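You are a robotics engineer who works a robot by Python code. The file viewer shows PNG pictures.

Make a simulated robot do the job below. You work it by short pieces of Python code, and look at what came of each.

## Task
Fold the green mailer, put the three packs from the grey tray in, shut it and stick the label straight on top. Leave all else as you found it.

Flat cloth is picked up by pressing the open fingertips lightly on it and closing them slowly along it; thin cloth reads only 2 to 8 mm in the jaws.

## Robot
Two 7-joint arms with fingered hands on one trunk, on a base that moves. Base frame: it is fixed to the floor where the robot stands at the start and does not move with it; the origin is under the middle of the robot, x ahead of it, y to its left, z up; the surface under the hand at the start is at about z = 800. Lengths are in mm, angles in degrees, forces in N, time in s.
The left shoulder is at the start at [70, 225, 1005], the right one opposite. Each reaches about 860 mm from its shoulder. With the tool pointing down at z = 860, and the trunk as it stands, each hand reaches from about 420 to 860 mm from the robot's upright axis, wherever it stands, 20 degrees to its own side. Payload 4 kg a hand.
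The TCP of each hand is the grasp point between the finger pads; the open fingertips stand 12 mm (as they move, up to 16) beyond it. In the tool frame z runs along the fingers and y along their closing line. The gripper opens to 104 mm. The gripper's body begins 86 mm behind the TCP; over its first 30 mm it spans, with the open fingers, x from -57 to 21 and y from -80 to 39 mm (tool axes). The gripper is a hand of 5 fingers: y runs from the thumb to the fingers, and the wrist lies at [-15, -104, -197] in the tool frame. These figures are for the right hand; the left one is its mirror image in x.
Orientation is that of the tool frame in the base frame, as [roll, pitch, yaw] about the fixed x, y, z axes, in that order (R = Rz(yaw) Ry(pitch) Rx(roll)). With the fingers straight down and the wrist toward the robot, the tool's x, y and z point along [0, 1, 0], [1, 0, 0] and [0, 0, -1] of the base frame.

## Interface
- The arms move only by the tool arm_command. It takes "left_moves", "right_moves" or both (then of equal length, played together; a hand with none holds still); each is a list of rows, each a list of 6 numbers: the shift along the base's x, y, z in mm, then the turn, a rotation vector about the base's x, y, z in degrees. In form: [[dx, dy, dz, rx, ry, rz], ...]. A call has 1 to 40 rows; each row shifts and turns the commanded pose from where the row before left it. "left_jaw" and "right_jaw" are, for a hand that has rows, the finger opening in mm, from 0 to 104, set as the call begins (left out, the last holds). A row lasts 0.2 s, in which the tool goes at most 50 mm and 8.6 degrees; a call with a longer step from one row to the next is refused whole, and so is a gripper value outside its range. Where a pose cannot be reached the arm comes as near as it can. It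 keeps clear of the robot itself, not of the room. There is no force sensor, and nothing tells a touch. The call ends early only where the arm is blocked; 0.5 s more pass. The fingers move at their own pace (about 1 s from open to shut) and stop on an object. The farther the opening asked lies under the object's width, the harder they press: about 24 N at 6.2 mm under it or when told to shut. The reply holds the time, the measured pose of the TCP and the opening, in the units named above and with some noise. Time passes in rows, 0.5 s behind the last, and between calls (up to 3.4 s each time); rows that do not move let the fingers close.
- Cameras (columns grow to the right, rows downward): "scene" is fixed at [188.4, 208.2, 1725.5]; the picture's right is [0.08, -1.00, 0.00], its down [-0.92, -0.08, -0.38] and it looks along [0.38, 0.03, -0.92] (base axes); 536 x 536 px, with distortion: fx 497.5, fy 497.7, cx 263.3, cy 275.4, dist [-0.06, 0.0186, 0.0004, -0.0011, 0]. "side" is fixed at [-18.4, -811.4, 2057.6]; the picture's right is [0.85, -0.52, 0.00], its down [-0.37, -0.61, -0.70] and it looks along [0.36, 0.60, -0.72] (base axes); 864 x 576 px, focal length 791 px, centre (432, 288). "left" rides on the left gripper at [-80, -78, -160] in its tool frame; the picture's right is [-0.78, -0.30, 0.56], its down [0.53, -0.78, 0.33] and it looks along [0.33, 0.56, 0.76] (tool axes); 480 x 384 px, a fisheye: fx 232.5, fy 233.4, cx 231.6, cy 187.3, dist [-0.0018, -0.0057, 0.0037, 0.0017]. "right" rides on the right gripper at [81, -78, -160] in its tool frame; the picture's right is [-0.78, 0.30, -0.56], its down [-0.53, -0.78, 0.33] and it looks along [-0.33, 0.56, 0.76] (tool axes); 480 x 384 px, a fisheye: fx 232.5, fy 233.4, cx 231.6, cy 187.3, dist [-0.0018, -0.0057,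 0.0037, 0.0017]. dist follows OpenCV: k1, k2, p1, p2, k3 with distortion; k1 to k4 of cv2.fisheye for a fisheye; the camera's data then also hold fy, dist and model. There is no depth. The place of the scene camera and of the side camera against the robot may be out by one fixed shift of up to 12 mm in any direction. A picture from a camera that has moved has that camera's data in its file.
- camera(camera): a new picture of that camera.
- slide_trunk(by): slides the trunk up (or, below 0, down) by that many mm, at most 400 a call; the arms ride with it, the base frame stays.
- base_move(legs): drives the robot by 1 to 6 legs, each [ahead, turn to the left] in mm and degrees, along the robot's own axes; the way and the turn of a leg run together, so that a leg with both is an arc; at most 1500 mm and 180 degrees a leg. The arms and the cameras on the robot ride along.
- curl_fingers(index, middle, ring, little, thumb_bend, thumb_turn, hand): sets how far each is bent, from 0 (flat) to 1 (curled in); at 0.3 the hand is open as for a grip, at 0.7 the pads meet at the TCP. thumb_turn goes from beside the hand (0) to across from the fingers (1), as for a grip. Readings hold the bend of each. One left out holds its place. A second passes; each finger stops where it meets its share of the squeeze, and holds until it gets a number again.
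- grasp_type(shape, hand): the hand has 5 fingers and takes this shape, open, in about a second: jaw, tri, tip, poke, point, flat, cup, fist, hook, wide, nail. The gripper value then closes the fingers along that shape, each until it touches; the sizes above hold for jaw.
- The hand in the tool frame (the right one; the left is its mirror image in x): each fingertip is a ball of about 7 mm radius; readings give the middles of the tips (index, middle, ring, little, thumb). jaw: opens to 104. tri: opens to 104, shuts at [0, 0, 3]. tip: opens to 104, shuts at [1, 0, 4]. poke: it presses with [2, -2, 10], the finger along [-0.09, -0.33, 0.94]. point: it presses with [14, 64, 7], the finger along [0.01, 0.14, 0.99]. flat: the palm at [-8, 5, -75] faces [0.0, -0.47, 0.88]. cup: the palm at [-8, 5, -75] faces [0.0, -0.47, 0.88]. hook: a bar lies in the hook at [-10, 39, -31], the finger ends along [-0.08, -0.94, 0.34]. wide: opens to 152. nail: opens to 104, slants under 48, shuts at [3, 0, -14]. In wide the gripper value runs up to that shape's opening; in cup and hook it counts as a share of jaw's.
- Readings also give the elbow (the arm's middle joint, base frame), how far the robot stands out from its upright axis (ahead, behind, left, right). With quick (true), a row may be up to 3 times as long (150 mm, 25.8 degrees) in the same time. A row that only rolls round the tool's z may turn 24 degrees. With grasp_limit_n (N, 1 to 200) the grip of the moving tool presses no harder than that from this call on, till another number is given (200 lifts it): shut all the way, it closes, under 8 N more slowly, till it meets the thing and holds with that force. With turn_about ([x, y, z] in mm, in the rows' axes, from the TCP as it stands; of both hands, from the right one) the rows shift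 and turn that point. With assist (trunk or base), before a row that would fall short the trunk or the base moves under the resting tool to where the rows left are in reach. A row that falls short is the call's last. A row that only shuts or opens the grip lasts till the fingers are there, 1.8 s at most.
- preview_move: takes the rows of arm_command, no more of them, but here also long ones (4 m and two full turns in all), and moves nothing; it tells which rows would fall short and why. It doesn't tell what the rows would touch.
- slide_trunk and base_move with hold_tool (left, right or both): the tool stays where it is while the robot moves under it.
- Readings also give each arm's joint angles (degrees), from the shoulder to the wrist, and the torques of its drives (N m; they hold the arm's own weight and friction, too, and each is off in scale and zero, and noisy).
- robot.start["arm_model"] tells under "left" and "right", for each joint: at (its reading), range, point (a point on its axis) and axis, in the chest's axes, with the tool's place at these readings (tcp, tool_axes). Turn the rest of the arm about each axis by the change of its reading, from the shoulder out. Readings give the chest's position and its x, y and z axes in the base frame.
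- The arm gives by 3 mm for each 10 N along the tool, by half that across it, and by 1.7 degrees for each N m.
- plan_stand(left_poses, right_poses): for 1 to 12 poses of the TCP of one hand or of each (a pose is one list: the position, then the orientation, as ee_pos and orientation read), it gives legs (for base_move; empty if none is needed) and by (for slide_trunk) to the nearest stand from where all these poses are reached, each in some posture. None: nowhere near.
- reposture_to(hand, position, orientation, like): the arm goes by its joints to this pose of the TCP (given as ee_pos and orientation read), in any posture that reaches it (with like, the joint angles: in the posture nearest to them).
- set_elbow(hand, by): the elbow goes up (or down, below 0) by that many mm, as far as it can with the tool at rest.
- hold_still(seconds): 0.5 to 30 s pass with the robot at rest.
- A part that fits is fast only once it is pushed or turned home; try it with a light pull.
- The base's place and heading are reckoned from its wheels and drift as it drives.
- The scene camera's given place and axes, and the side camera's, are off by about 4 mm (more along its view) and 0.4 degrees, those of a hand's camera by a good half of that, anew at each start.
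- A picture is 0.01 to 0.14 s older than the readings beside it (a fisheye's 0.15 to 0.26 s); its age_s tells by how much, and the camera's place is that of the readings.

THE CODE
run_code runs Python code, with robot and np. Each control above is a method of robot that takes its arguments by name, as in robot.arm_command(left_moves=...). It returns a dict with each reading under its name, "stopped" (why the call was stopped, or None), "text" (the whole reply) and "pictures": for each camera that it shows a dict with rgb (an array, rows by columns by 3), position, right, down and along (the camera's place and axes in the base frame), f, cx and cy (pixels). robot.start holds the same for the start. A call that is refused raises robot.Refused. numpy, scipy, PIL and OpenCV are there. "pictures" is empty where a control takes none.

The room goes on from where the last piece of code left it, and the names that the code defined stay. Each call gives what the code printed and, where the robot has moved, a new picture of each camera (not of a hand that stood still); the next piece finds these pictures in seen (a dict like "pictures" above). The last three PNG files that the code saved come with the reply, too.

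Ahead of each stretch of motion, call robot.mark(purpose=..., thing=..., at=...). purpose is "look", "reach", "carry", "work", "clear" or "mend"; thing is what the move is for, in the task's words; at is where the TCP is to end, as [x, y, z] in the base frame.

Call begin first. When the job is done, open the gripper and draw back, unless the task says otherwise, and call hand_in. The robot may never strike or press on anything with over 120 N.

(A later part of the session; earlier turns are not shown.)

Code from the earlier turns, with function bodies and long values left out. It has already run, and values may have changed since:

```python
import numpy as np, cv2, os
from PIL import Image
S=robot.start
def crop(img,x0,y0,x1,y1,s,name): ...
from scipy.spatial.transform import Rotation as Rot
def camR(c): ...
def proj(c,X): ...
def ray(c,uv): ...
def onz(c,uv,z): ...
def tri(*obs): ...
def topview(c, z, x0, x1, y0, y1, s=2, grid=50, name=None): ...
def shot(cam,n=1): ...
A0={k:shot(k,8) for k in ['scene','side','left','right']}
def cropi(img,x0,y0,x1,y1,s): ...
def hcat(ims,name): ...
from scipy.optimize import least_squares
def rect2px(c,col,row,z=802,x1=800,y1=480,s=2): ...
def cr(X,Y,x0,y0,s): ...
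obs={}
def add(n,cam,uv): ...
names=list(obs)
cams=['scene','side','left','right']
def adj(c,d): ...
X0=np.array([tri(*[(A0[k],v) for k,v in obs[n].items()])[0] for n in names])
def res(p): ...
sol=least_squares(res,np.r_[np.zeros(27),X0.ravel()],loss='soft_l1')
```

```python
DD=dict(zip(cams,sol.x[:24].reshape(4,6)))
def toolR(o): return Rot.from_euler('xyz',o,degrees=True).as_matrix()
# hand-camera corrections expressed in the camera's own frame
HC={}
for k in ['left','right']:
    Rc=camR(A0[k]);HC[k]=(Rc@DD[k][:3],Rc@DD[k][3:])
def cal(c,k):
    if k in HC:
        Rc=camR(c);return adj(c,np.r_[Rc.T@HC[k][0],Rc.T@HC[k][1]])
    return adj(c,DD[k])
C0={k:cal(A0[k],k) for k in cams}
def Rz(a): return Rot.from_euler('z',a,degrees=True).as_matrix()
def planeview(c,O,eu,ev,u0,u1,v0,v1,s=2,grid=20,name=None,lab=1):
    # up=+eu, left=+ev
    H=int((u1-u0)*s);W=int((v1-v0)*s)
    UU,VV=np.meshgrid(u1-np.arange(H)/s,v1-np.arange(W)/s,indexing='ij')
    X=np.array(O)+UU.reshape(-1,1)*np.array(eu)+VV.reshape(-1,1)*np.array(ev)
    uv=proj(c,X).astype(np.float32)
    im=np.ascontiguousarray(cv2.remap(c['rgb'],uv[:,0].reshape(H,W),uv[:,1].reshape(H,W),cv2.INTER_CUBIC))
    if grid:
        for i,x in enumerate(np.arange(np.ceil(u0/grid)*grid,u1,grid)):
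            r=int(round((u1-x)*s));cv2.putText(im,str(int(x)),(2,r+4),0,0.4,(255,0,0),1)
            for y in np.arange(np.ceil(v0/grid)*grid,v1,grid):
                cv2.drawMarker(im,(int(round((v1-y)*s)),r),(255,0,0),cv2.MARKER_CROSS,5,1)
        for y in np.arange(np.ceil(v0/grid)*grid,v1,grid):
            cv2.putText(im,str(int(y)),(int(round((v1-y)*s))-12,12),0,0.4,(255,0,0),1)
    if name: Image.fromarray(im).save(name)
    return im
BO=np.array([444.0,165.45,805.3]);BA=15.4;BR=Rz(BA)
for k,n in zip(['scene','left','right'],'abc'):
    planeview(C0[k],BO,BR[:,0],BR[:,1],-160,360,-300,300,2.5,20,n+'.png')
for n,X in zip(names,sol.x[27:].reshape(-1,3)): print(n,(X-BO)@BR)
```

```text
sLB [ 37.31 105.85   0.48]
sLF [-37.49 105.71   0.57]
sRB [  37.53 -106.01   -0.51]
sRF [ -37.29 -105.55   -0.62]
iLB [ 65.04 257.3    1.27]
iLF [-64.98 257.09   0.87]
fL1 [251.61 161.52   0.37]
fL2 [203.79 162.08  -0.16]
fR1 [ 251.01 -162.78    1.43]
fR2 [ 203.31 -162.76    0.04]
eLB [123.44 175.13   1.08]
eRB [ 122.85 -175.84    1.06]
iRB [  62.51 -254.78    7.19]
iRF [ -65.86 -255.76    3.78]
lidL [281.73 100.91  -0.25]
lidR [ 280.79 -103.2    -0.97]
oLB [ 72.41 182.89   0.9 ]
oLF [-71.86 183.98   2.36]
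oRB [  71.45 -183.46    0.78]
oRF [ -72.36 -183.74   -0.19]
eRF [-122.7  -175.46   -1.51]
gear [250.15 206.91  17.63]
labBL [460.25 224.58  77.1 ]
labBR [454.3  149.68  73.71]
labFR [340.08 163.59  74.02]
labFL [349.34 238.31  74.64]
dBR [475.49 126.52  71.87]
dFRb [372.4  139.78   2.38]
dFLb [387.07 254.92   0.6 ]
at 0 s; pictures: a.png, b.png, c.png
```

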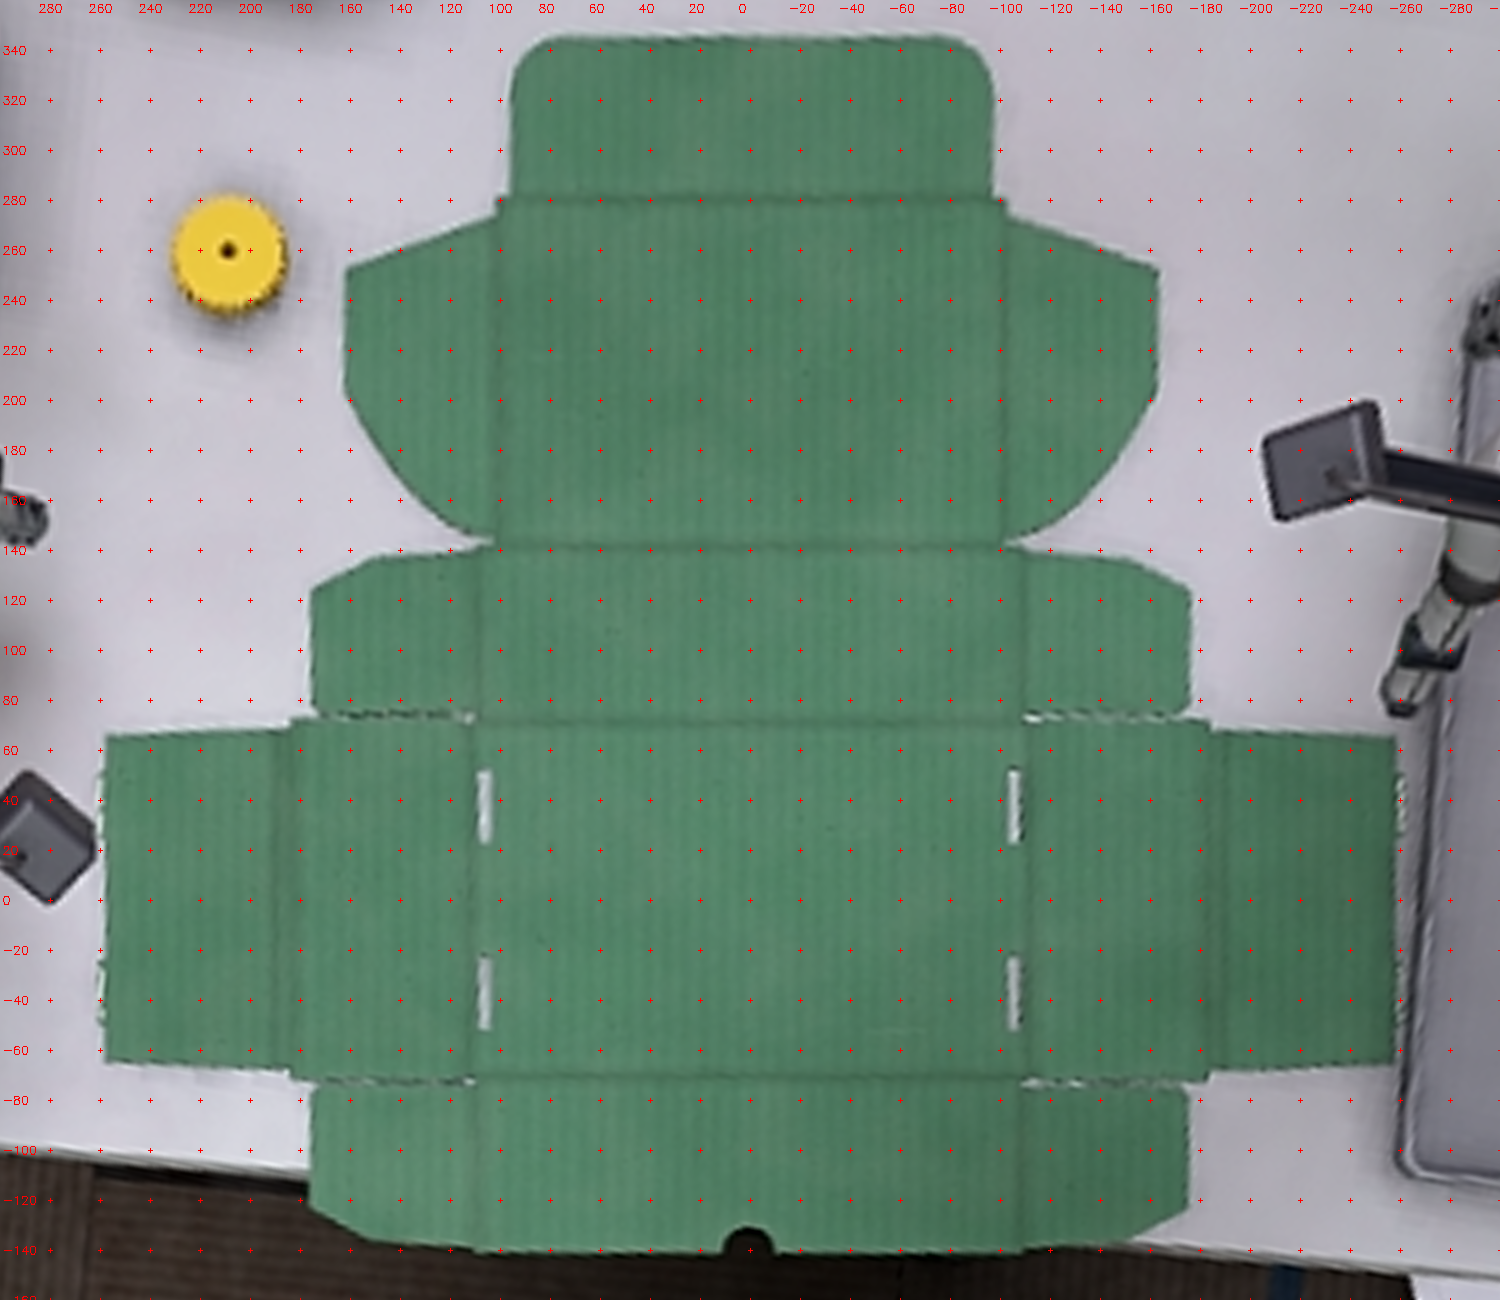

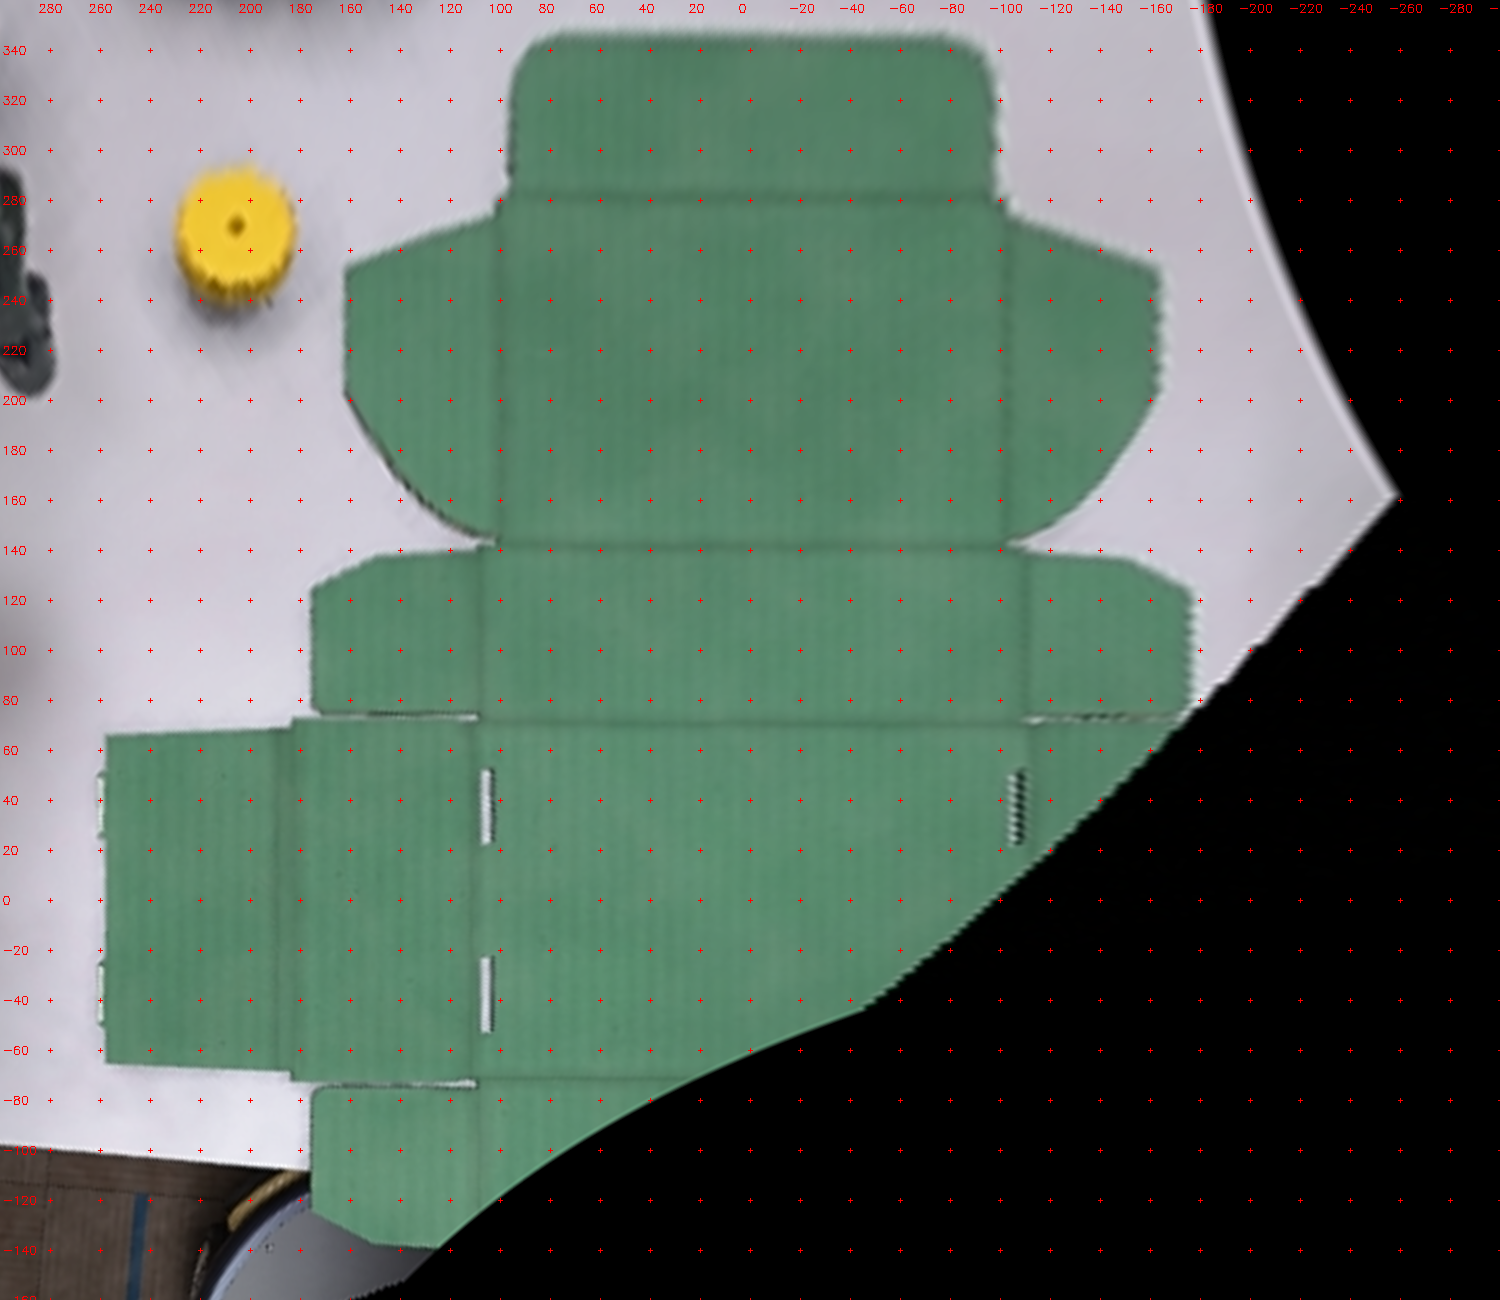

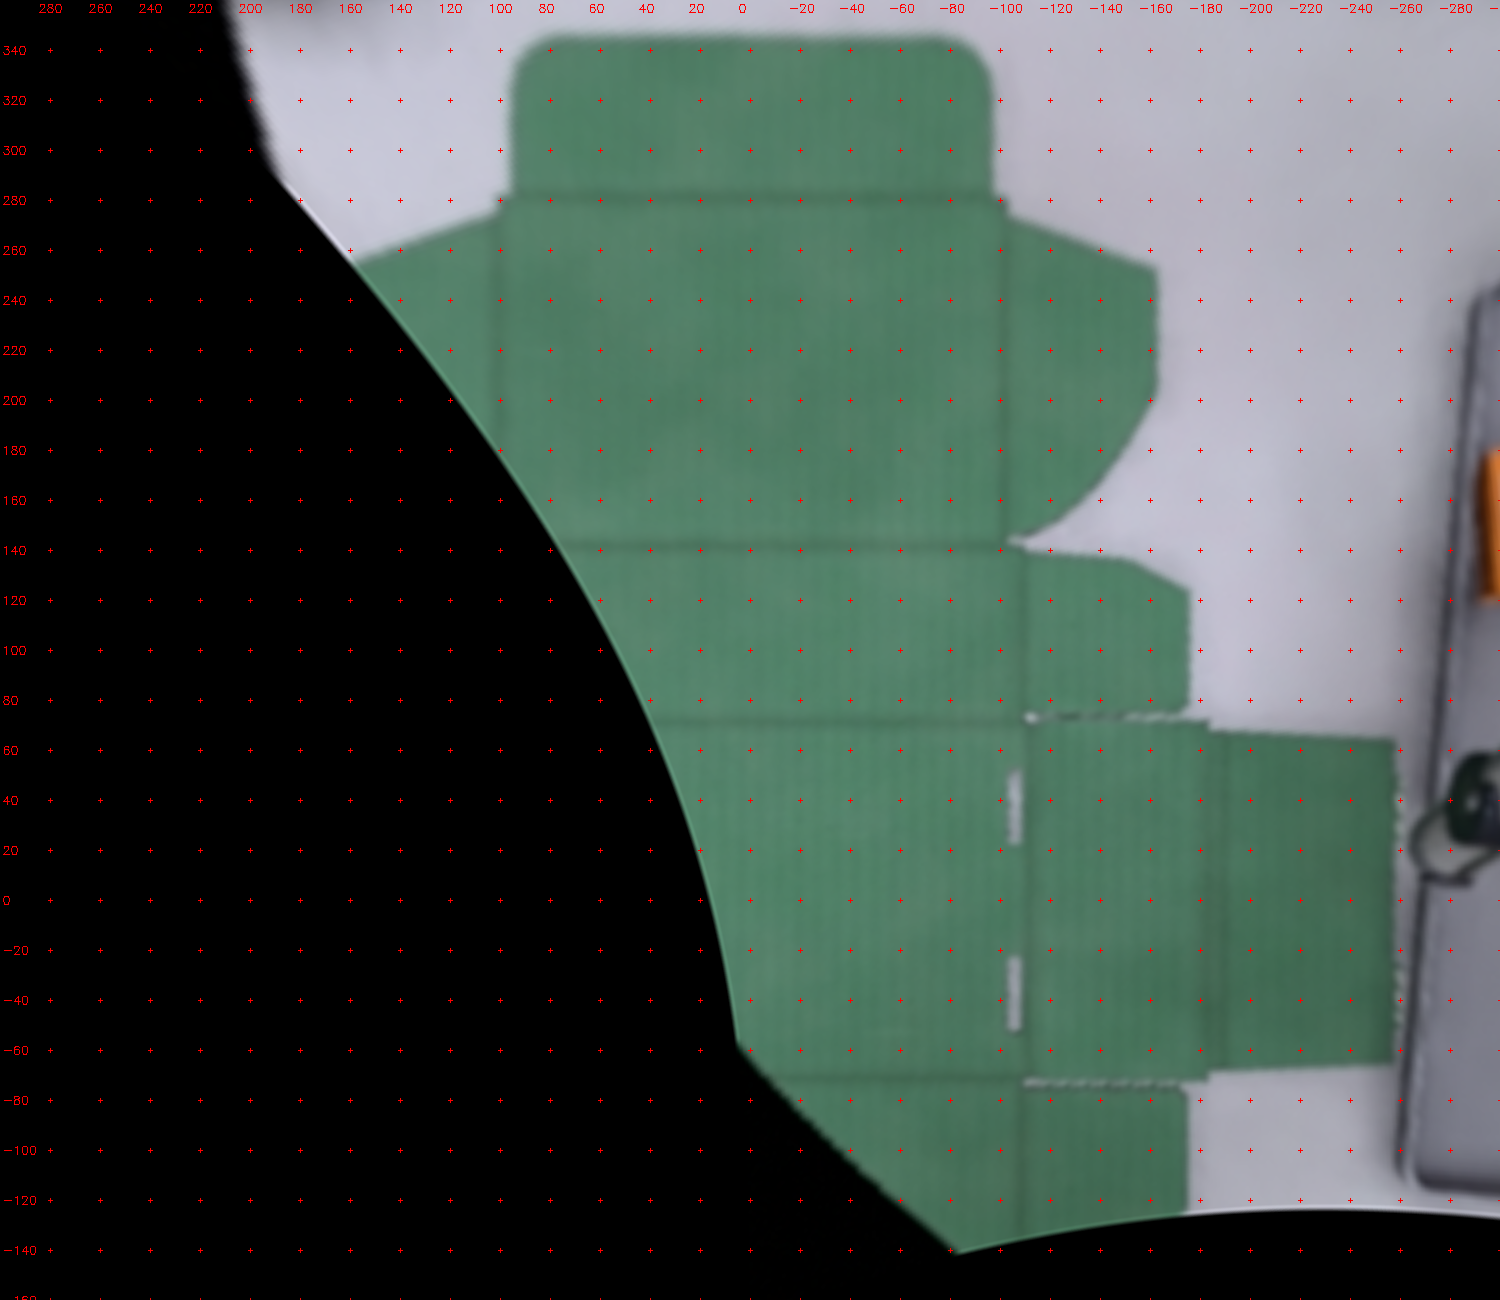

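```python
import time
AM=S['arm_model']
def rv(axis,ang):
    a=np.array(axis,float);a/=np.linalg.norm(a);K=np.array([[0,-a[2],a[1]],[a[2],0,-a[0]],[-a[1],a[0],0]]);t=np.radians(ang)
    return np.eye(3)+np.sin(t)*K+(1-np.cos(t))*K@K
def fk(hand,q):
    m=AM[hand];R=np.eye(3);t=np.zeros(3);pts=[];axs=[]
    for i in range(7):
        p=np.array(m['point'][i]);pts.append(R@p+t);axs.append(R@np.array(m['axis'][i]))
        Ri=rv(m['axis'][i],q[i]-m['at'][i]);t=R@(p-Ri@p)+t;R=R@Ri
    return R@np.array(m['tcp'])+t,R@np.array(m['tool_axes']).T,np.array(pts),np.array(axs)
def ik(hand,p,R,q0,chest=(0,0,1004.4),head=0,it=60):
    Rc=Rz(head);p=Rc.T@(np.array(p)-np.array(chest));R=Rc.T@R
    q=np.array(q0,float);rg=np.array(AM[hand]['range']);mid=rg.mean(1);half=(rg[:,1]-rg[:,0])/2
    for k in range(it):
        pp,RR,pts,axs=fk(hand,q)
        e=np.r_[(p-pp)/300,Rot.from_matrix(R@RR.T).as_rotvec()]
        J=np.r_[np.cross(axs,pp-pts).T/300,axs.T]
        Ji=J.T@np.linalg.inv(J@J.T+1e-3*np.eye(6))
        g=-((q-mid)/half)**7*0.15 if k<it-10 else np.zeros(7)
        dq=Ji@e+(np.eye(7)-Ji@J)@g
        dq=dq*min(1,0.3/(np.abs(dq).max()+1e-9))
        q=np.clip(q+np.degrees(dq),rg[:,0]+2,rg[:,1]-2)
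    pp,RR,pts,axs=fk(hand,q)
    return q,np.linalg.norm(p-pp),np.degrees(np.linalg.norm(Rot.from_matrix(R@RR.T).as_rotvec())),(Rc@pts.T).T+np.array(chest)
print(fk('left',S['left_joint angles'])[:2])
hcat([cropi(A0['side']['rgb'],200,125,340,245,6),cropi(A0['side']['rgb'],395,215,535,335,6)],'a.png')
hcat([cropi(A0['left']['rgb'],110,120,300,330,4),cropi(A0['right']['rgb'],170,120,360,330,4)],'b.png')
hcat([cropi(A0['scene']['rgb'],20,255,170,395,5),cropi(A0['scene']['rgb'],365,175,515,315,5)],'c.png')
```

```text
(array([409.93, 452.54, -73.83]), array([[-0.,  1.,  0.],
       [ 1.,  0.,  0.],
       [ 0.,  0., -1.]]))
at 0 s; pictures: a.png, b.png, c.png
```

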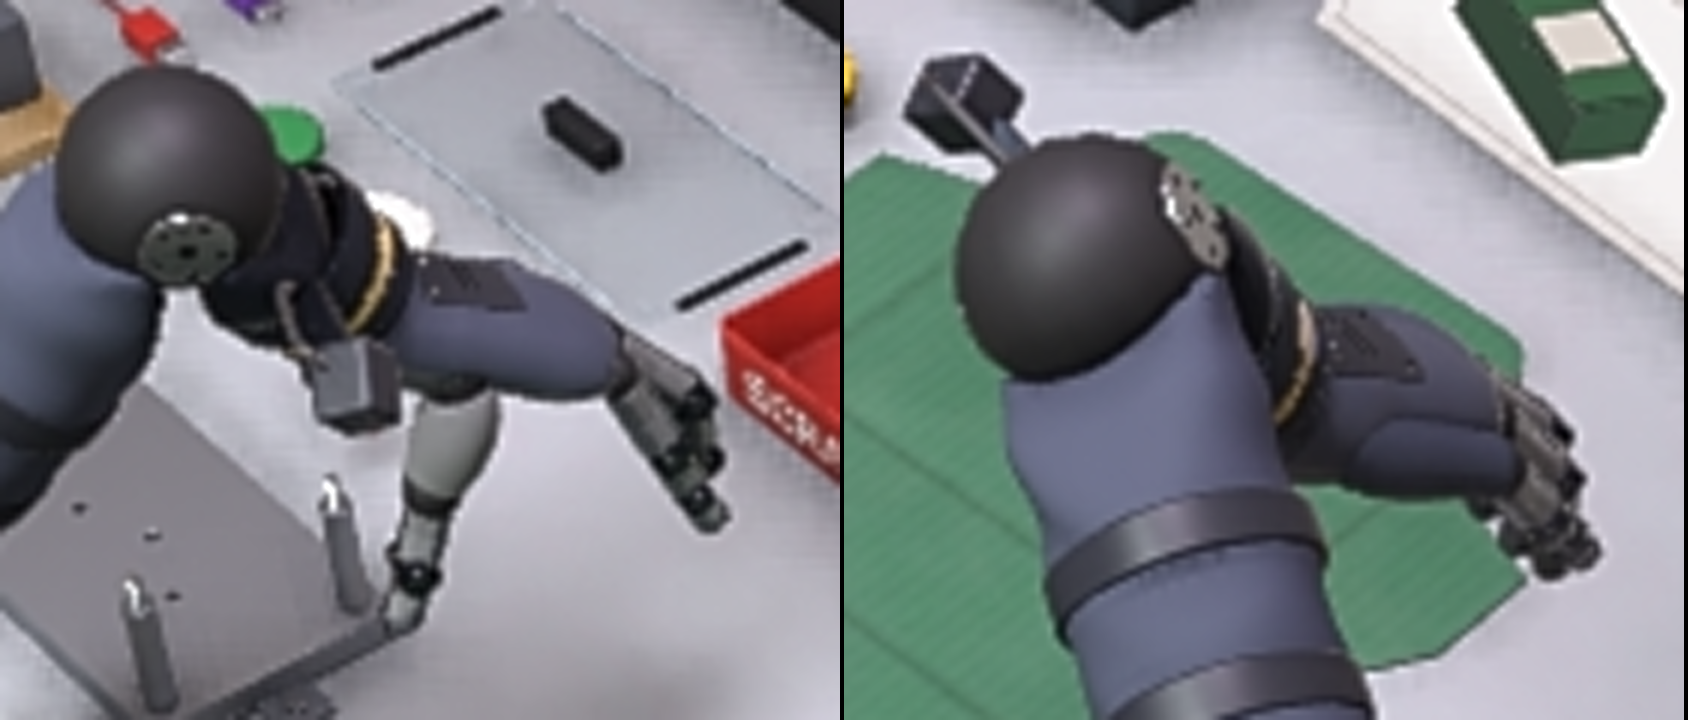

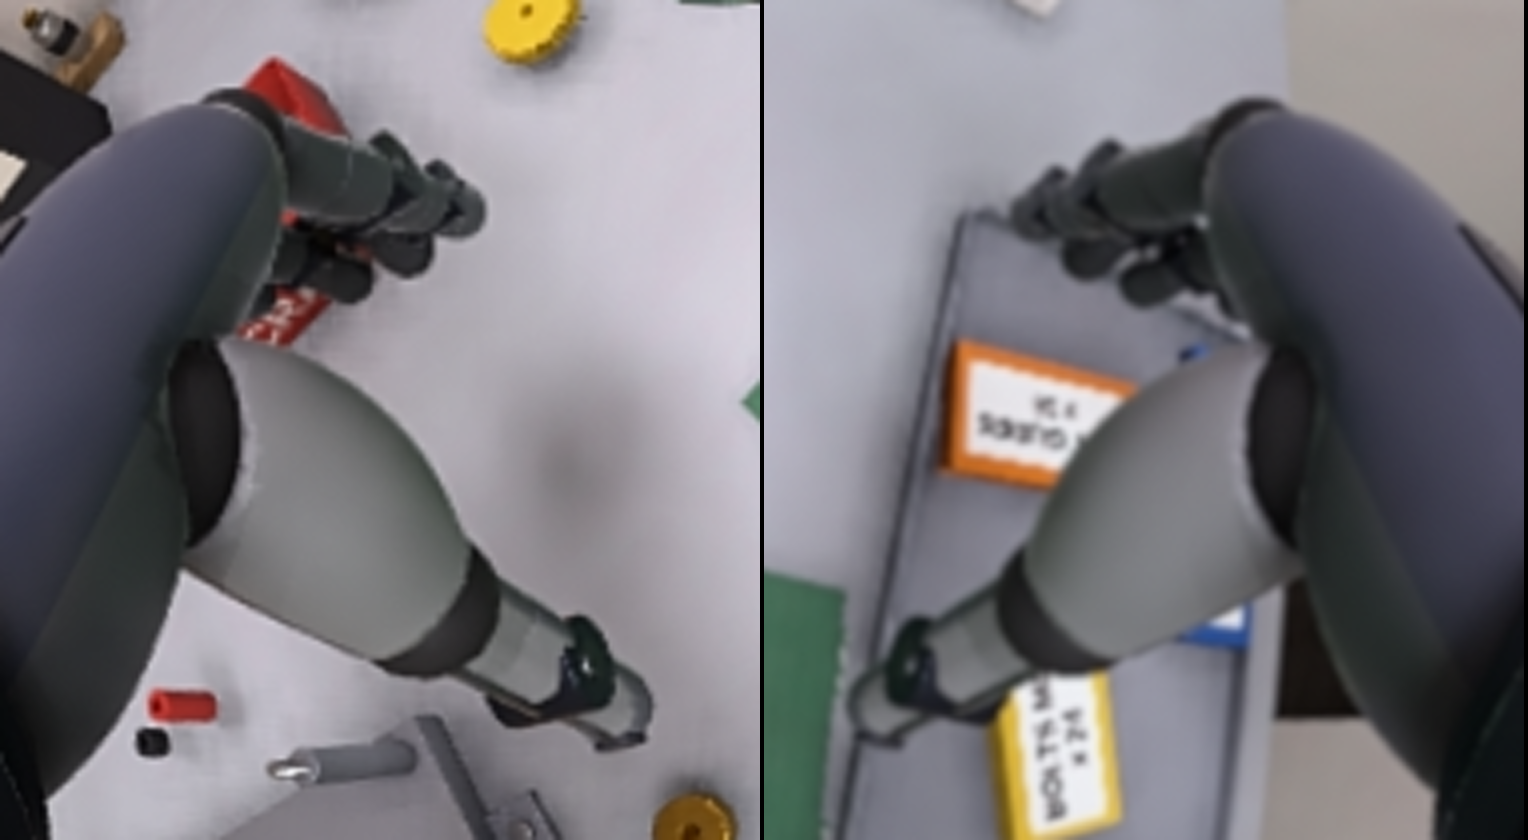

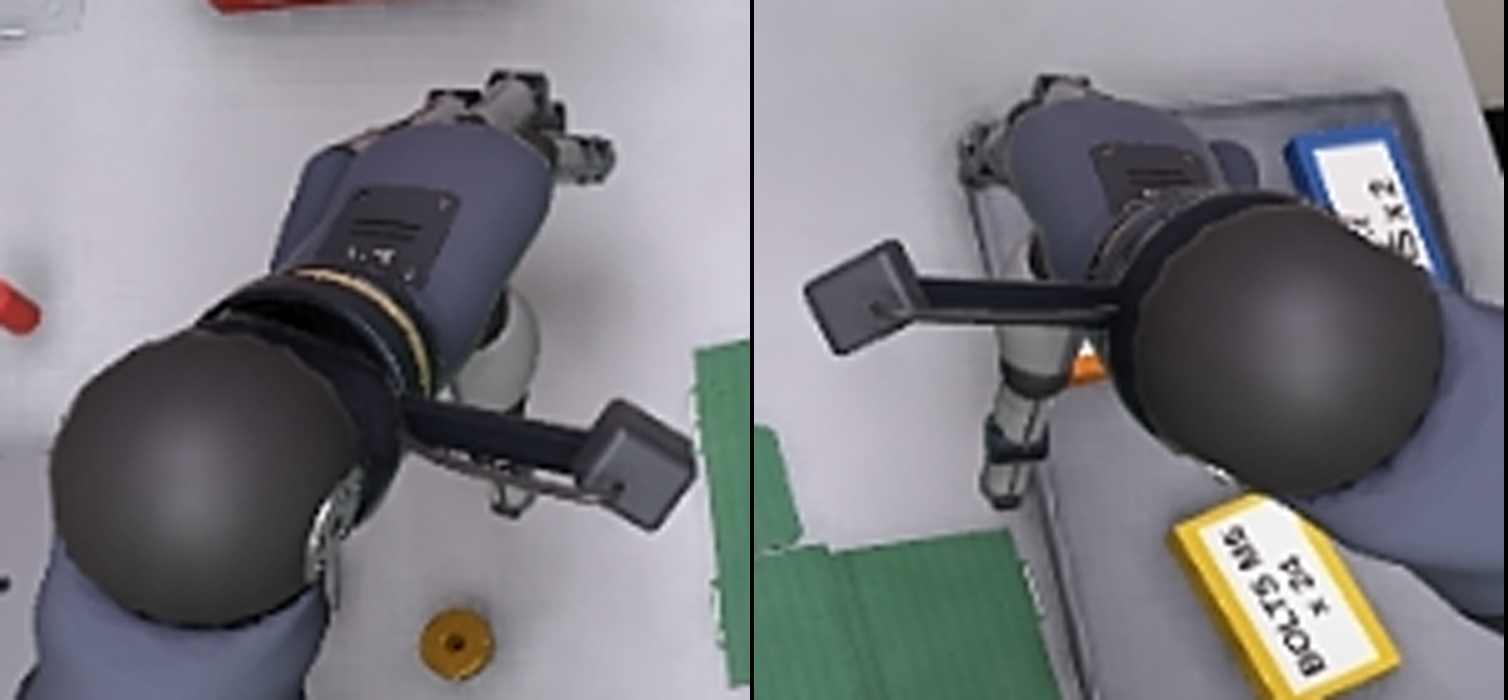

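```python
R0=np.array([[0,1,0],[1,0,0],[0,0,-1.]]).T
def Rx(a): return rv([1,0,0],a)
def Ry(a): return rv([0,1,0],a)
def ori(psi,beta=0,gam=0): return BR@Rz(psi)@Ry(-beta)@Rx(gam)@R0
def W(u,v,h): return BO+BR@np.array([u,v,h],float)
def Bx(X): return (np.array(X)-BO)@BR
def pose(uvh,psi,beta=0,gam=0,tip=(0,0,0)):
    R=ori(psi,beta,gam);return W(*uvh)-R@np.array(tip,float),R
sp=(0,95,-25)
keys={'right':[pose((-5,-20,10),70),pose((125,-190,6),80,0,0,sp),pose((125,-85,6),80,0,0,sp),pose((55,-85,55),90,0,0,sp),pose((0,-265,6),90,0,0,sp),pose((0,-120,60),90,0,0,sp),pose((0,-108,20),90),pose((-71,-30,35),0)],
 'left':[pose((-128,60,-24),-10,15,0,sp),pose((-55,60,50),0,0,0,sp),pose((-71,30,35),0),pose((0,265,6),-90,0,0,sp),pose((0,120,60),-90,0,0,sp),pose((0,108,20),-90)]}
for base,head in [((1.5,-2.3),0.2),((-77,-13),15.6),((-137,-21),15.6)]:
  for tz in [1004,1130,1250]:
    print('base',base,'trunk',tz)
    for h in keys:
        q=S[h+'_joint angles'];out=[]
        for p,R in keys[h]:
            q,ep,er,pts=ik(h,p,R,q,(base[0],base[1],tz),head)
            rg=np.array(AM[h]['range']);mg=np.minimum(q-rg[:,0],rg[:,1]-q)
            out.append('%3.0f/%2.0f m%2.0f(j%d) ez%4.0f'%(ep,er,mg.min(),mg.argmin()+1,pts[3][2]))
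        print('  ',h[0],' | '.join(out))
```

```text
base (1.5, -2.3) trunk 1004
   r   8/11 m 2(j7) ez 998 |  53/79 m 2(j7) ez 940 |  44/65 m 2(j7) ez 929 |  42/62 m 2(j7) ez 923 |  53/78 m 2(j7) ez 882 |  37/55 m 2(j7) ez 891 |  31/47 m 2(j7) ez 906 |   0/ 0 m24(j2) ez1117
   l 205/27 m 2(j1) ez 886 | 117/25 m 2(j4) ez 981 |  49/ 9 m 2(j4) ez1084 |   0/ 0 m31(j6) ez 995 |   0/ 0 m33(j4) ez1005 |   0/ 0 m26(j4) ez1002
base (1.5, -2.3) trunk 1130
   r   8/12 m 2(j7) ez1114 |  66/104 m 2(j7) ez1050 |  53/80 m 2(j7) ez1013 |  49/73 m 2(j7) ez1004 |  62/92 m 2(j7) ez 978 |  44/66 m 2(j7) ez 984 |  38/56 m 2(j7) ez 999 |   0/ 0 m21(j2) ez1141
   l  22/ 2 m 2(j1) ez 968 | 118/20 m 2(j4) ez 837 |  27/ 5 m 2(j4) ez 804 |   0/ 0 m28(j6) ez1003 |   0/ 0 m35(j4) ez1032 |   0/ 0 m29(j4) ez1000
base (1.5, -2.3) trunk 1250
   r  12/18 m 2(j7) ez1177 |  82/103 m 2(j7) ez1105 |  62/106 m 2(j7) ez1118 |  61/91 m 2(j7) ez1094 |  80/126 m 2(j7) ez1103 |  53/80 m 2(j7) ez1073 |  47/70 m 2(j7) ez1078 |   0/ 0 m16(j5) ez1172
   l   0/ 0 m 8(j1) ez1063 |   0/ 0 m 3(j4) ez 979 |   0/ 0 m11(j4) ez 932 |   0/ 0 m41(j6) ez1100 |   0/ 0 m46(j4) ez1105 |   0/ 0 m41(j4) ez1061
base (-77, -13) trunk 1004
   r  11/17 m 2(j7) ez 982 |  62/97 m 2(j7) ez 987 |  49/73 m 2(j7) ez 944 |  46/68 m 2(j7) ez 934 |  57/85 m 2(j7) ez 900 |  41/60 m 2(j7) ez 899 |  34/51 m 2(j7) ez 906 |   0/ 0 m28(j4) ez1089
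   l  96/15 m 2(j4) ez 703 |  73/18 m 2(j2) ez 726 |  40/ 9 m 2(j2) ez 752 |   0/ 0 m17(j6) ez 930 |   0/ 0 m27(j6) ez 958 |   0/ 0 m36(j6) ez 952
base (-77, -13) trunk 1130
   r  13/19 m 2(j7) ez1089 |  60/101 m 2(j7) ez1044 |  62/97 m 2(j7) ez1050 |  53/79 m 2(j7) ez1013 |  67/100 m 2(j7) ez 995 |  48/71 m 2(j7) ez 988 |  41/61 m 2(j7) ez 995 |   0/ 0 m30(j5) ez1125
   l   0/ 0 m 7(j4) ez 843 |   0/ 0 m 7(j4) ez 803 |   0/ 0 m10(j6) ez 822 |   0/ 0 m22(j6) ez 990 |   0/ 0 m32(j6) ez1005 |   0/ 0 m40(j6) ez 995
base (-77, -13) trunk 1250
   r  19/28 m 2(j7) ez1147 | 152/108 m 2(j4) ez1138 |  84/106 m 2(j4) ez1126 |  70/109 m 2(j7) ez1130 |  76/126 m 2(j7) ez1105 |  58/86 m 2(j7) ez1076 |  51/75 m 2(j7) ez1076 |   0/ 0 m16(j5) ez1175
   l   0/ 0 m28(j2) ez 964 |   0/ 0 m20(j4) ez 922 |   0/ 0 m28(j2) ez 927 |   0/ 0 m29(j6) ez1079 |   0/ 0 m37(j6) ez1068 |   0/ 0 m44(j6) ez1053
base (-137, -21) trunk 1004
   r  20/30 m 2(j7) ez 961 | 111/92 m 2(j7) ez1002 |  71/88 m 2(j7) ez 990 |  58/95 m 2(j7) ez1011 |  70/112 m 2(j7) ez 986 |  50/74 m 2(j7) ez 943 |  43/65 m 2(j7) ez 935 |   0/ 0 m34(j6) ez1066
   l  26/ 4 m 2(j4) ez 731 |   0/ 0 m15(j4) ez1005 |   0/ 0 m32(j6) ez1044 |   0/ 0 m21(j6) ez 979 |   0/ 0 m28(j6) ez 986 |   0/ 0 m35(j6) ez 970
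base (-137, -21) trunk 1130
   r  24/36 m 2(j7) ez1042 | 177/98 m 2(j4) ez1088 | 149/93 m 2(j4) ez1084 |  60/102 m 2(j7) ez1074 |  68/113 m 2(j7) ez1035 |  57/86 m 2(j7) ez1022 |  51/75 m 2(j7) ez1014 |   0/ 0 m30(j5) ez1115
   l   0/ 0 m14(j4) ez 822 |   0/ 0 m10(j6) ez 816 |   0/ 0 m15(j6) ez 854 |   0/ 0 m20(j6) ez1023 |   0/ 0 m29(j6) ez1014 |   0/ 0 m37(j6) ez1007
base (-137, -21) trunk 1250
   r  34/51 m 2(j7) ez1100 | 167/106 m 2(j7) ez1138 | 173/100 m 2(j7) ez1146 | 118/99 m 2(j7) ez1135 | 162/121 m 2(j4) ez1147 |  70/114 m 2(j7) ez1138 |  67/105 m 2(j7) ez1128 |   0/ 0 m18(j5) ez1171
   l   0/ 0 m33(j2) ez 938 |   0/ 0 m29(j2) ez 922 |   0/ 0 m29(j2) ez 945 |  28/ 1 m 2(j4) ez1125 | 993/150 m 2(j1) ez1551 | 973/151 m 2(j1) ez1551
at 0 s; pictures: none, as the robot has not moved
```

```python
qr=np.array(S['right_joint angles']);qr2=qr.copy();qr2[4]+=180;qr2[5]*=-1;qr2[6]+=180
print(fk('right',qr2)[:2],qr2)
for base,head in [((-77,-13),15.6),((-107,-17),15.6),((-137,-21),15.6)]:
  for tz in [1080,1150,1220]:
    print('base',base,'trunk',tz)
    for h in keys:
        q=S[h+'_joint angles'] if h=='left' else qr2;out=[]
        for p,R in keys[h]:
            q,ep,er,pts=ik(h,p,R,q,(base[0],base[1],tz),head)
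            rg=np.array(AM[h]['range']);mg=np.minimum(q-rg[:,0],rg[:,1]-q)
            out.append('%3.0f/%2.0f m%2.0f(j%d) ez%4.0f'%(ep,er,mg.min(),mg.argmin()+1,pts[3][2]))
            if base[0]==-107 and tz==1150: print(q)
        print('  ',h[0],' | '.join(out))
```

```text
(array([579.54, -19.34, -30.77]), array([[-0.,  1., -0.],
       [ 1.,  0., -0.],
       [-0., -0., -1.]])) [ 98.5  18.  -71.5  90.8  62.9 -98.4  66.3]
base (-77, -13) trunk 1080
   r   0/ 0 m50(j2) ez 991 |   0/ 0 m37(j6) ez 995 |   0/ 0 m42(j6) ez 984 |   0/ 0 m36(j6) ez 998 |   0/ 0 m33(j6) ez 990 |   0/ 0 m38(j6) ez 998 |   0/ 0 m44(j6) ez 986 |   0/ 0 m24(j6) ez1054
   l  21/ 3 m 2(j4) ez 786 |   1/ 0 m 2(j6) ez 768 |   0/ 0 m 2(j6) ez 788 |   0/ 0 m19(j6) ez 963 |   0/ 0 m30(j6) ez 984 |   0/ 0 m39(j6) ez 977
base (-77, -13) trunk 1150
   r   0/ 0 m49(j2) ez1032 |   0/ 0 m34(j4) ez1037 |   0/ 0 m42(j4) ez1023 |   0/ 0 m40(j6) ez1032 |   0/ 0 m36(j6) ez1026 |   0/ 0 m41(j6) ez1029 |   0/ 0 m47(j6) ez1014 |   0/ 0 m19(j6) ez1003
   l   0/ 0 m11(j4) ez 864 |   0/ 0 m 9(j4) ez 820 |   0/ 0 m14(j6) ez 838 |   0/ 0 m23(j6) ez1002 |   0/ 0 m33(j6) ez1014 |   0/ 0 m41(j6) ez1004
base (-77, -13) trunk 1220
   r   0/ 0 m46(j2) ez1076 |   2/ 0 m 6(j4) ez1098 |   0/ 0 m26(j4) ez1072 |   0/ 0 m43(j6) ez1067 |   0/ 0 m38(j6) ez1061 |   0/ 0 m44(j6) ez1062 |   0/ 0 m49(j6) ez1045 |   0/ 0 m22(j6) ez 962
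   l   0/ 0 m24(j4) ez 936 |   0/ 0 m16(j4) ez 890 |   0/ 0 m26(j6) ez 899 |   0/ 0 m27(j6) ez1053 |   0/ 0 m36(j6) ez1050 |   0/ 0 m43(j6) ez1037
base (-107, -17) trunk 1080
   r   0/ 0 m47(j2) ez 992 |   0/ 0 m20(j4) ez1014 |   0/ 0 m33(j4) ez 996 |   0/ 0 m34(j6) ez1003 |   0/ 0 m30(j6) ez 991 |   0/ 0 m36(j6) ez1002 |   0/ 0 m42(j6) ez 990 |   0/ 0 m25(j6) ez1042
   l   0/ 0 m 3(j4) ez 778 |   2/ 0 m 2(j6) ez 770 |   0/ 0 m 4(j6) ez 800 |   0/ 0 m18(j6) ez 970 |   0/ 0 m29(j6) ez 989 |   0/ 0 m38(j6) ez 983
base (-107, -17) trunk 1150
[ 67.21  23.16 -79.17  79.3   80.79 -52.1  -19.4 ]
[ 73.91  13.53 -61.04   4.   101.83 -79.17 -99.15]
[  90.66  -21.    -72.96    4.     91.83  -85.11 -118.78]
[ 108.49  -21.    -74.      4.     94.51 -107.02 -170.  ]
[  94.95  -21.    -83.33    4.     88.14 -105.28 -170.  ]
[  94.12  -21.    -81.5     4.     92.52 -111.67 -170.  ]
[  95.08  -21.    -78.73    4.     98.01 -110.8  -170.  ]
[ -54.95  -21.   -119.53    4.     63.76  -41.39 -170.  ]
   r   0/ 0 m46(j2) ez1033 |  10/ 1 m 2(j4) ez1069 | 269/64 m 2(j2) ez1160 | 361/111 m 2(j2) ez1251 | 402/108 m 2(j2) ez1178 | 253/107 m 2(j2) ez1175 | 213/106 m 2(j2) ez1181 | 1142/146 m 2(j2) ez 985
[-22.12  17.87 -29.06 130.19 -19.27 -55.09  29.17]
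[   5.8     0.32  -26.8   129.76  -13.38 -100.92   20.77]
[ 21.66   1.47 -30.31 113.62  -6.41 -99.47  28.5 ]
[ 55.21  39.44 -38.26  40.98  89.06 -93.25 -99.77]
[ 56.94  40.25 -50.25  68.49  96.08 -83.74 -72.4 ]
[ 58.69  32.16 -57.91  72.08  92.99 -75.43 -61.88]
   l   0/ 0 m14(j4) ez 850 |   0/ 0 m14(j6) ez 824 |   0/ 0 m16(j6) ez 850 |   0/ 0 m22(j6) ez1013 |   0/ 0 m31(j6) ez1018 |   0/ 0 m40(j6) ez1009
base (-107, -17) trunk 1220
   r   0/ 0 m44(j2) ez1076 |  31/ 0 m 2(j4) ez1104 |  19/ 0 m 2(j4) ez1103 | 308/83 m 2(j2) ez1231 | 490/107 m 2(j2) ez1259 | 311/106 m 2(j2) ez1246 | 272/106 m 2(j2) ez1245 | 1166/161 m 2(j2) ez1067
   l   0/ 0 m26(j4) ez 920 |   0/ 0 m21(j4) ez 890 |   0/ 0 m28(j6) ez 908 |   0/ 0 m20(j4) ez1075 |   0/ 0 m34(j6) ez1053 |   0/ 0 m42(j6) ez1042
base (-137, -21) trunk 1080
   r   0/ 0 m44(j2) ez 993 |  24/ 2 m21(j4) ez1014 |  11/ 0 m 2(j4) ez1035 | 394/114 m 2(j2) ez1226 | 414/110 m 2(j2) ez1156 | 263/108 m 2(j2) ez1148 | 222/98 m 2(j2) ez1155 | 717/152 m 2(j2) ez 782
   l   0/ 0 m 7(j4) ez 777 |   5/ 1 m 2(j6) ez 807 |   0/ 0 m13(j6) ez 895 |   0/ 0 m21(j6) ez1000 |   0/ 0 m30(j6) ez1007 |   0/ 0 m37(j6) ez 995
base (-137, -21) trunk 1150
   r   0/ 0 m43(j2) ez1034 |  40/ 1 m19(j4) ez1054 |  28/ 1 m19(j4) ez1050 |   0/ 0 m34(j4) ez1056 |   0/ 0 m30(j6) ez1035 |   0/ 0 m37(j6) ez1039 |   0/ 0 m43(j6) ez1026 |   0/ 0 m26(j6) ez1009
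   l   0/ 0 m17(j4) ez 841 |   0/ 0 m14(j6) ez 832 |   0/ 0 m18(j6) ez 866 |   0/ 0 m17(j4) ez1043 |   0/ 0 m29(j6) ez1022 |   0/ 0 m38(j6) ez1015
base (-137, -21) trunk 1220
   r   0/ 0 m40(j2) ez1076 |  61/ 1 m19(j4) ez1092 |  51/ 1 m19(j4) ez1087 |   0/ 0 m16(j4) ez1110 |   0/ 0 m14(j4) ez1088 |   0/ 0 m39(j6) ez1072 |   0/ 0 m42(j2) ez1061 |   0/ 0 m30(j6) ez 991
   l   0/ 0 m30(j4) ez 909 |   0/ 0 m27(j4) ez 894 |   0/ 0 m28(j2) ez 920 |  18/ 1 m 2(j4) ez1108 | 987/155 m 2(j1) ez1522 | 968/155 m 2(j1) ez1522
at 0 s; pictures: none, as the robot has not moved
```

```python
from scipy.spatial.transform import Slerp
last={}
def upd(r,show=True):
    last.update({k:v for k,v in r.items() if k!='pictures'})
    if show:
        print('t',r.get('time_s'),'stopped',r.get('stopped'))
        for h in ['left','right']:
            p=np.array(last[h+'_ee_pos']);R=toolR(last[h+'_orientation'])
            e=''
            if h in cmd: e='err(box) %s %s'%(np.round((p-cmd[h][0])@BR,1),np.round(np.degrees(Rot.from_matrix(R@cmd[h][1].T).as_rotvec())@BR,1))
            print(' ',h,'box',np.round(Bx(p),1),e,'gap',last[h+'_finger_gap'],'q',np.round(last[h+'_joint angles']))
    return r
cmd={}
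def sync(h): cmd[h]=(np.array(last[h+'_ee_pos']),toolR(last[h+'_orientation']))
def eul(R): return [float(x) for x in Rot.from_matrix(R).as_euler('xyz',degrees=True)]
def fl(p): return [float(x) for x in p]
robot.mark(purpose='reach',thing='green mailer',at=[305,530,1110])
r=upd(robot.slide_trunk(by=180))
r=upd(robot.base_move(legs=[[-80,15.2]]))
print(r['text'])
```

```text
t 2.8 stopped None
  left box [ 45.3 285.9 304.1]  gap 103.5 q [  10.   69.   32.  119.   75. -103.   17.]
  right box [  82.3 -214.4  349.3]  gap 103.8 q [  99.   18.  -71.   91. -117.   98. -114.]
t 4.7 stopped None
  left box [-135.6  417.5  305.2]  gap 103.7 q [  11.   69.   32.  119.   75. -103.   17.]
  right box [ 31.8 -53.1 349.5]  gap 103.8 q [  99.   18.  -71.   91. -117.   98. -114.]
time_s: 4.7
left_ee_pos: [202.4, 531.9, 1110.5]
left_orientation: [-179.9, 0.0, 105.3]
left_finger_gap: 103.7
left_shape: jaw
left_bend: [0.3, 0.3, 0.3, 0.3, 0.3, 0.97]
left_fingertips: [[-6.2, 58.2, 3.3], [11.4, 58.8, 5.0], [28.1, 59.9, 0.4], [43.2, 57.4, -19.0], [0.2, -58.5, 1.5]]
left_joint angles: [10.7, 68.8, 32.3, 118.9, 75.2, -102.7, 16.8]
left_joint torques: [6.07, 10.98, 8.31, 1.07, -0.2, 0.88, -0.02]
left_elbow: [-111.4, 539.4, 1078.3]
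right_ee_pos: [488.8, 122.7, 1154.8]
right_orientation: [180.0, 0.0, 105.2]
right_finger_gap: 103.8
right_shape: jaw
right_bend: [0.3, 0.3, 0.3, 0.3, 0.3, 0.97]
right_fingertips: [[5.6, 58.4, 3.0], [-11.0, 59.2, 4.5], [-28.8, 59.1, -0.5], [-42.5, 56.4, -18.6], [0.0, -59.3, 2.3]]
right_joint angles: [98.7, 18.1, -71.4, 90.8, -117.0, 98.5, -113.8]
right_joint torques: [18.17, 1.22, 7.7, -0.65, -0.76, -0.15, -0.15]
right_elbow: [374.6, -205.9, 1238.9]
trunk travel left (down, up): [-679.0, 261.0]
robot x, y, heading: [-74.9, -10.7, 15.2]
stands out: [657.0, 270.0, 608.0, 380.0]
chest position: [-74.9, -9.9, 1183.7]
chest axes: [[0.9653, 0.2612, -0.0008], [-0.2612, 0.9653, -0.0001], [0.0008, 0.0003, 1.0]]
at 5 s; pictures: scene, right, left, side
```

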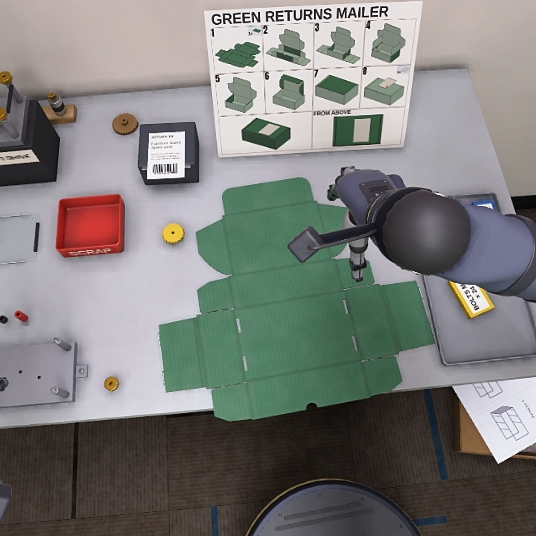

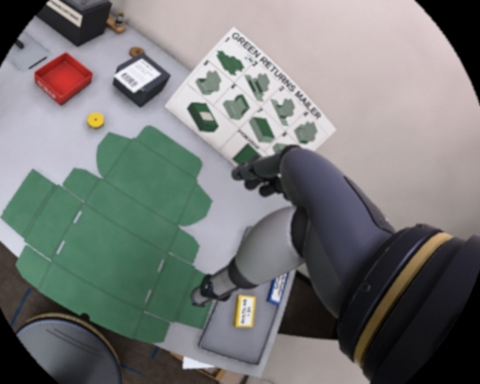

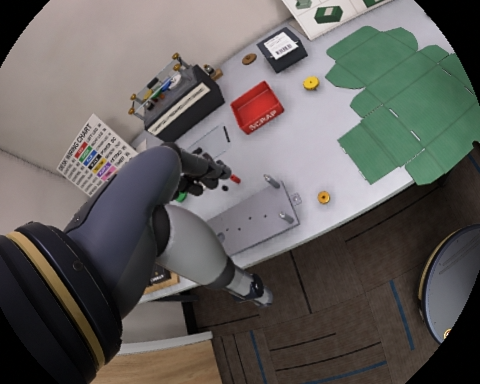

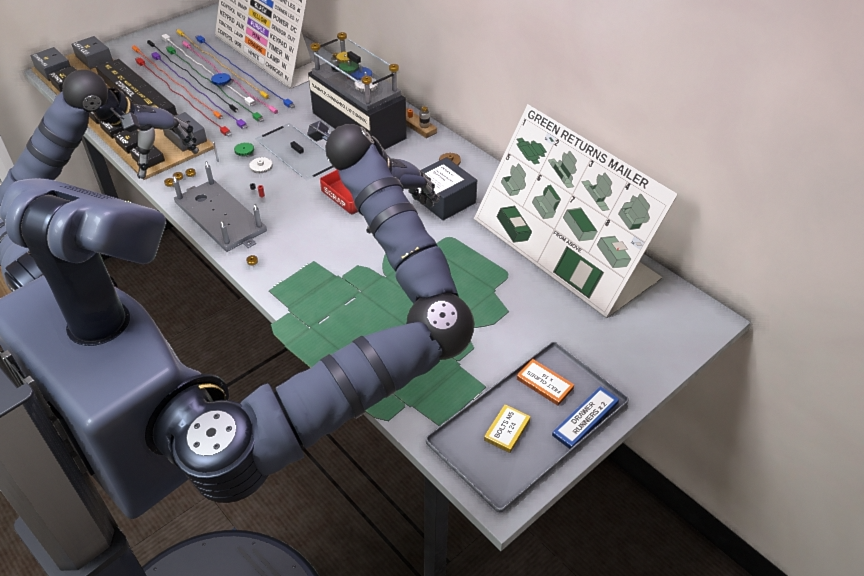

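```python
# blank model: panels in flat coordinates (u,v); hinge = (point, axis) so that +angle folds up/inward
def mir(P): return [(u,-v) for u,v in P]
PAN={}
PAN['base']=(None,None,None,[(-71,111.5),(71,111.5),(71,-111.5),(-71,-111.5)])
PAN['front']=('base',(-71,0),(0,1),[(-71,109),(-141,109),(-141,-109),(-71,-109)])
PAN['back']=('base',(71,0),(0,-1),[(71,109),(142,109),(142,-109),(71,-109)])
PAN['lid']=('back',(142,0),(0,-1),[(142,101),(281,101),(281,-101),(142,-101)])
PAN['tuck']=('lid',(281,0),(0,-1),[(281,96),(326,95),(340,90),(346,76),(346,-76),(340,-90),(326,-95),(281,-96)])
for sg,n in [(1,'L'),(-1,'R')]:
    m=(lambda P:P) if sg>0 else mir
    ear=[(75,109),(75,172),(79,176),(123,176),(136.5,151),(139,109)]
    PAN['eb'+n]=('back',(0,109*sg),(sg,0),m(ear))
    PAN['ef'+n]=('front',(0,109*sg),(sg,0),m([(-u,v) for u,v in ear]))
    PAN['out'+n]=('base',(0,111.5*sg),(sg,0),m([(-72,111.5),(-72,183),(72,183),(72,111.5)]))
    PAN['top'+n]=('out'+n,(0,183*sg),(sg,0),m([(-68,183),(-68,190),(68,190),(68,183)]))
    PAN['in'+n]=('top'+n,(0,190*sg),(sg,0),m([(-68,190),(-65,258),(-50,258),(-49,261),(-26,261),(-25,258),(25,258),(26,261),(49,261),(50,258),(65,258),(68,190)]))
    PAN['dust'+n]=('lid',(0,101*sg),(sg,0),m([(144,101),(146,113),(154,127),(168,140),(184,151),(203,162),(252,162),(274,101)]))
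def panT(ang):
    T={'base':(np.eye(3),np.zeros(3))}
    for n,(par,pt,ax,_) in PAN.items():
        if par is None: continue
        Rp,tp=T[par];Rl=rv([ax[0],ax[1],0],ang.get(n,0));p=np.array([pt[0],pt[1],0.])
        T[n]=(Rp@Rl,Rp@(p-Rl@p)+tp)
    return T
def boxpolys(ang,O=None,R=None):
    O=BO if O is None else O;R=BR if R is None else R
    T=panT(ang);out={}
    for n in PAN:
        P=np.c_[np.array(PAN[n][3],float),np.zeros(len(PAN[n][3]))]
        out[n]=(P@T[n][0].T+T[n][1])@R.T+O
    return out
def dense(P,closed=True,step=5):
    P=np.array(P,float);Q=np.r_[P,P[:1]] if closed else P;o=[]
    for a,b in zip(Q[:-1],Q[1:]):
        n=max(2,int(np.linalg.norm(b-a)/step)+1);o+=list(np.linspace(a,b,n))
    return np.array(o)
def over(c,polys,box=None,s=3,pts=(),col=(255,0,255),name=None):
    H,Wd=c['rgb'].shape[:2]
    if box is None:
        uv=proj(c,np.vstack(list(polys.values())));box=[max(0,int(uv[:,0].min()-15)),max(0,int(uv[:,1].min()-15)),min(Wd,int(uv[:,0].max()+15)),min(H,int(uv[:,1].max()+15))]
    im=np.ascontiguousarray(cropi(c['rgb'],*box,s))
    f=lambda X:((proj(c,X)-np.array(box[:2])+.5)*s-.5)
    for n,P in polys.items():
        cv2.polylines(im,[np.round(f(dense(P))*16).astype(np.int32)],False,col,1,cv2.LINE_AA,4)
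    for X in pts: cv2.circle(im,tuple(int(round(a)) for a in f(X)[0]),4,(255,255,0),1)
    if name: Image.fromarray(im).save(name)
    return im
def shots(n=3,which=cams): return {k:cal(shot(k,n),k) for k in which}
C1=shots(6)
over(C1['left'],boxpolys({}),s=6,name='a.png');over(C1['right'],boxpolys({}),s=5,name='b.png');over(C1['scene'],boxpolys({}),s=3,name='c.png')
```

```text
at 5 s; pictures: a.png, b.png, c.png
```

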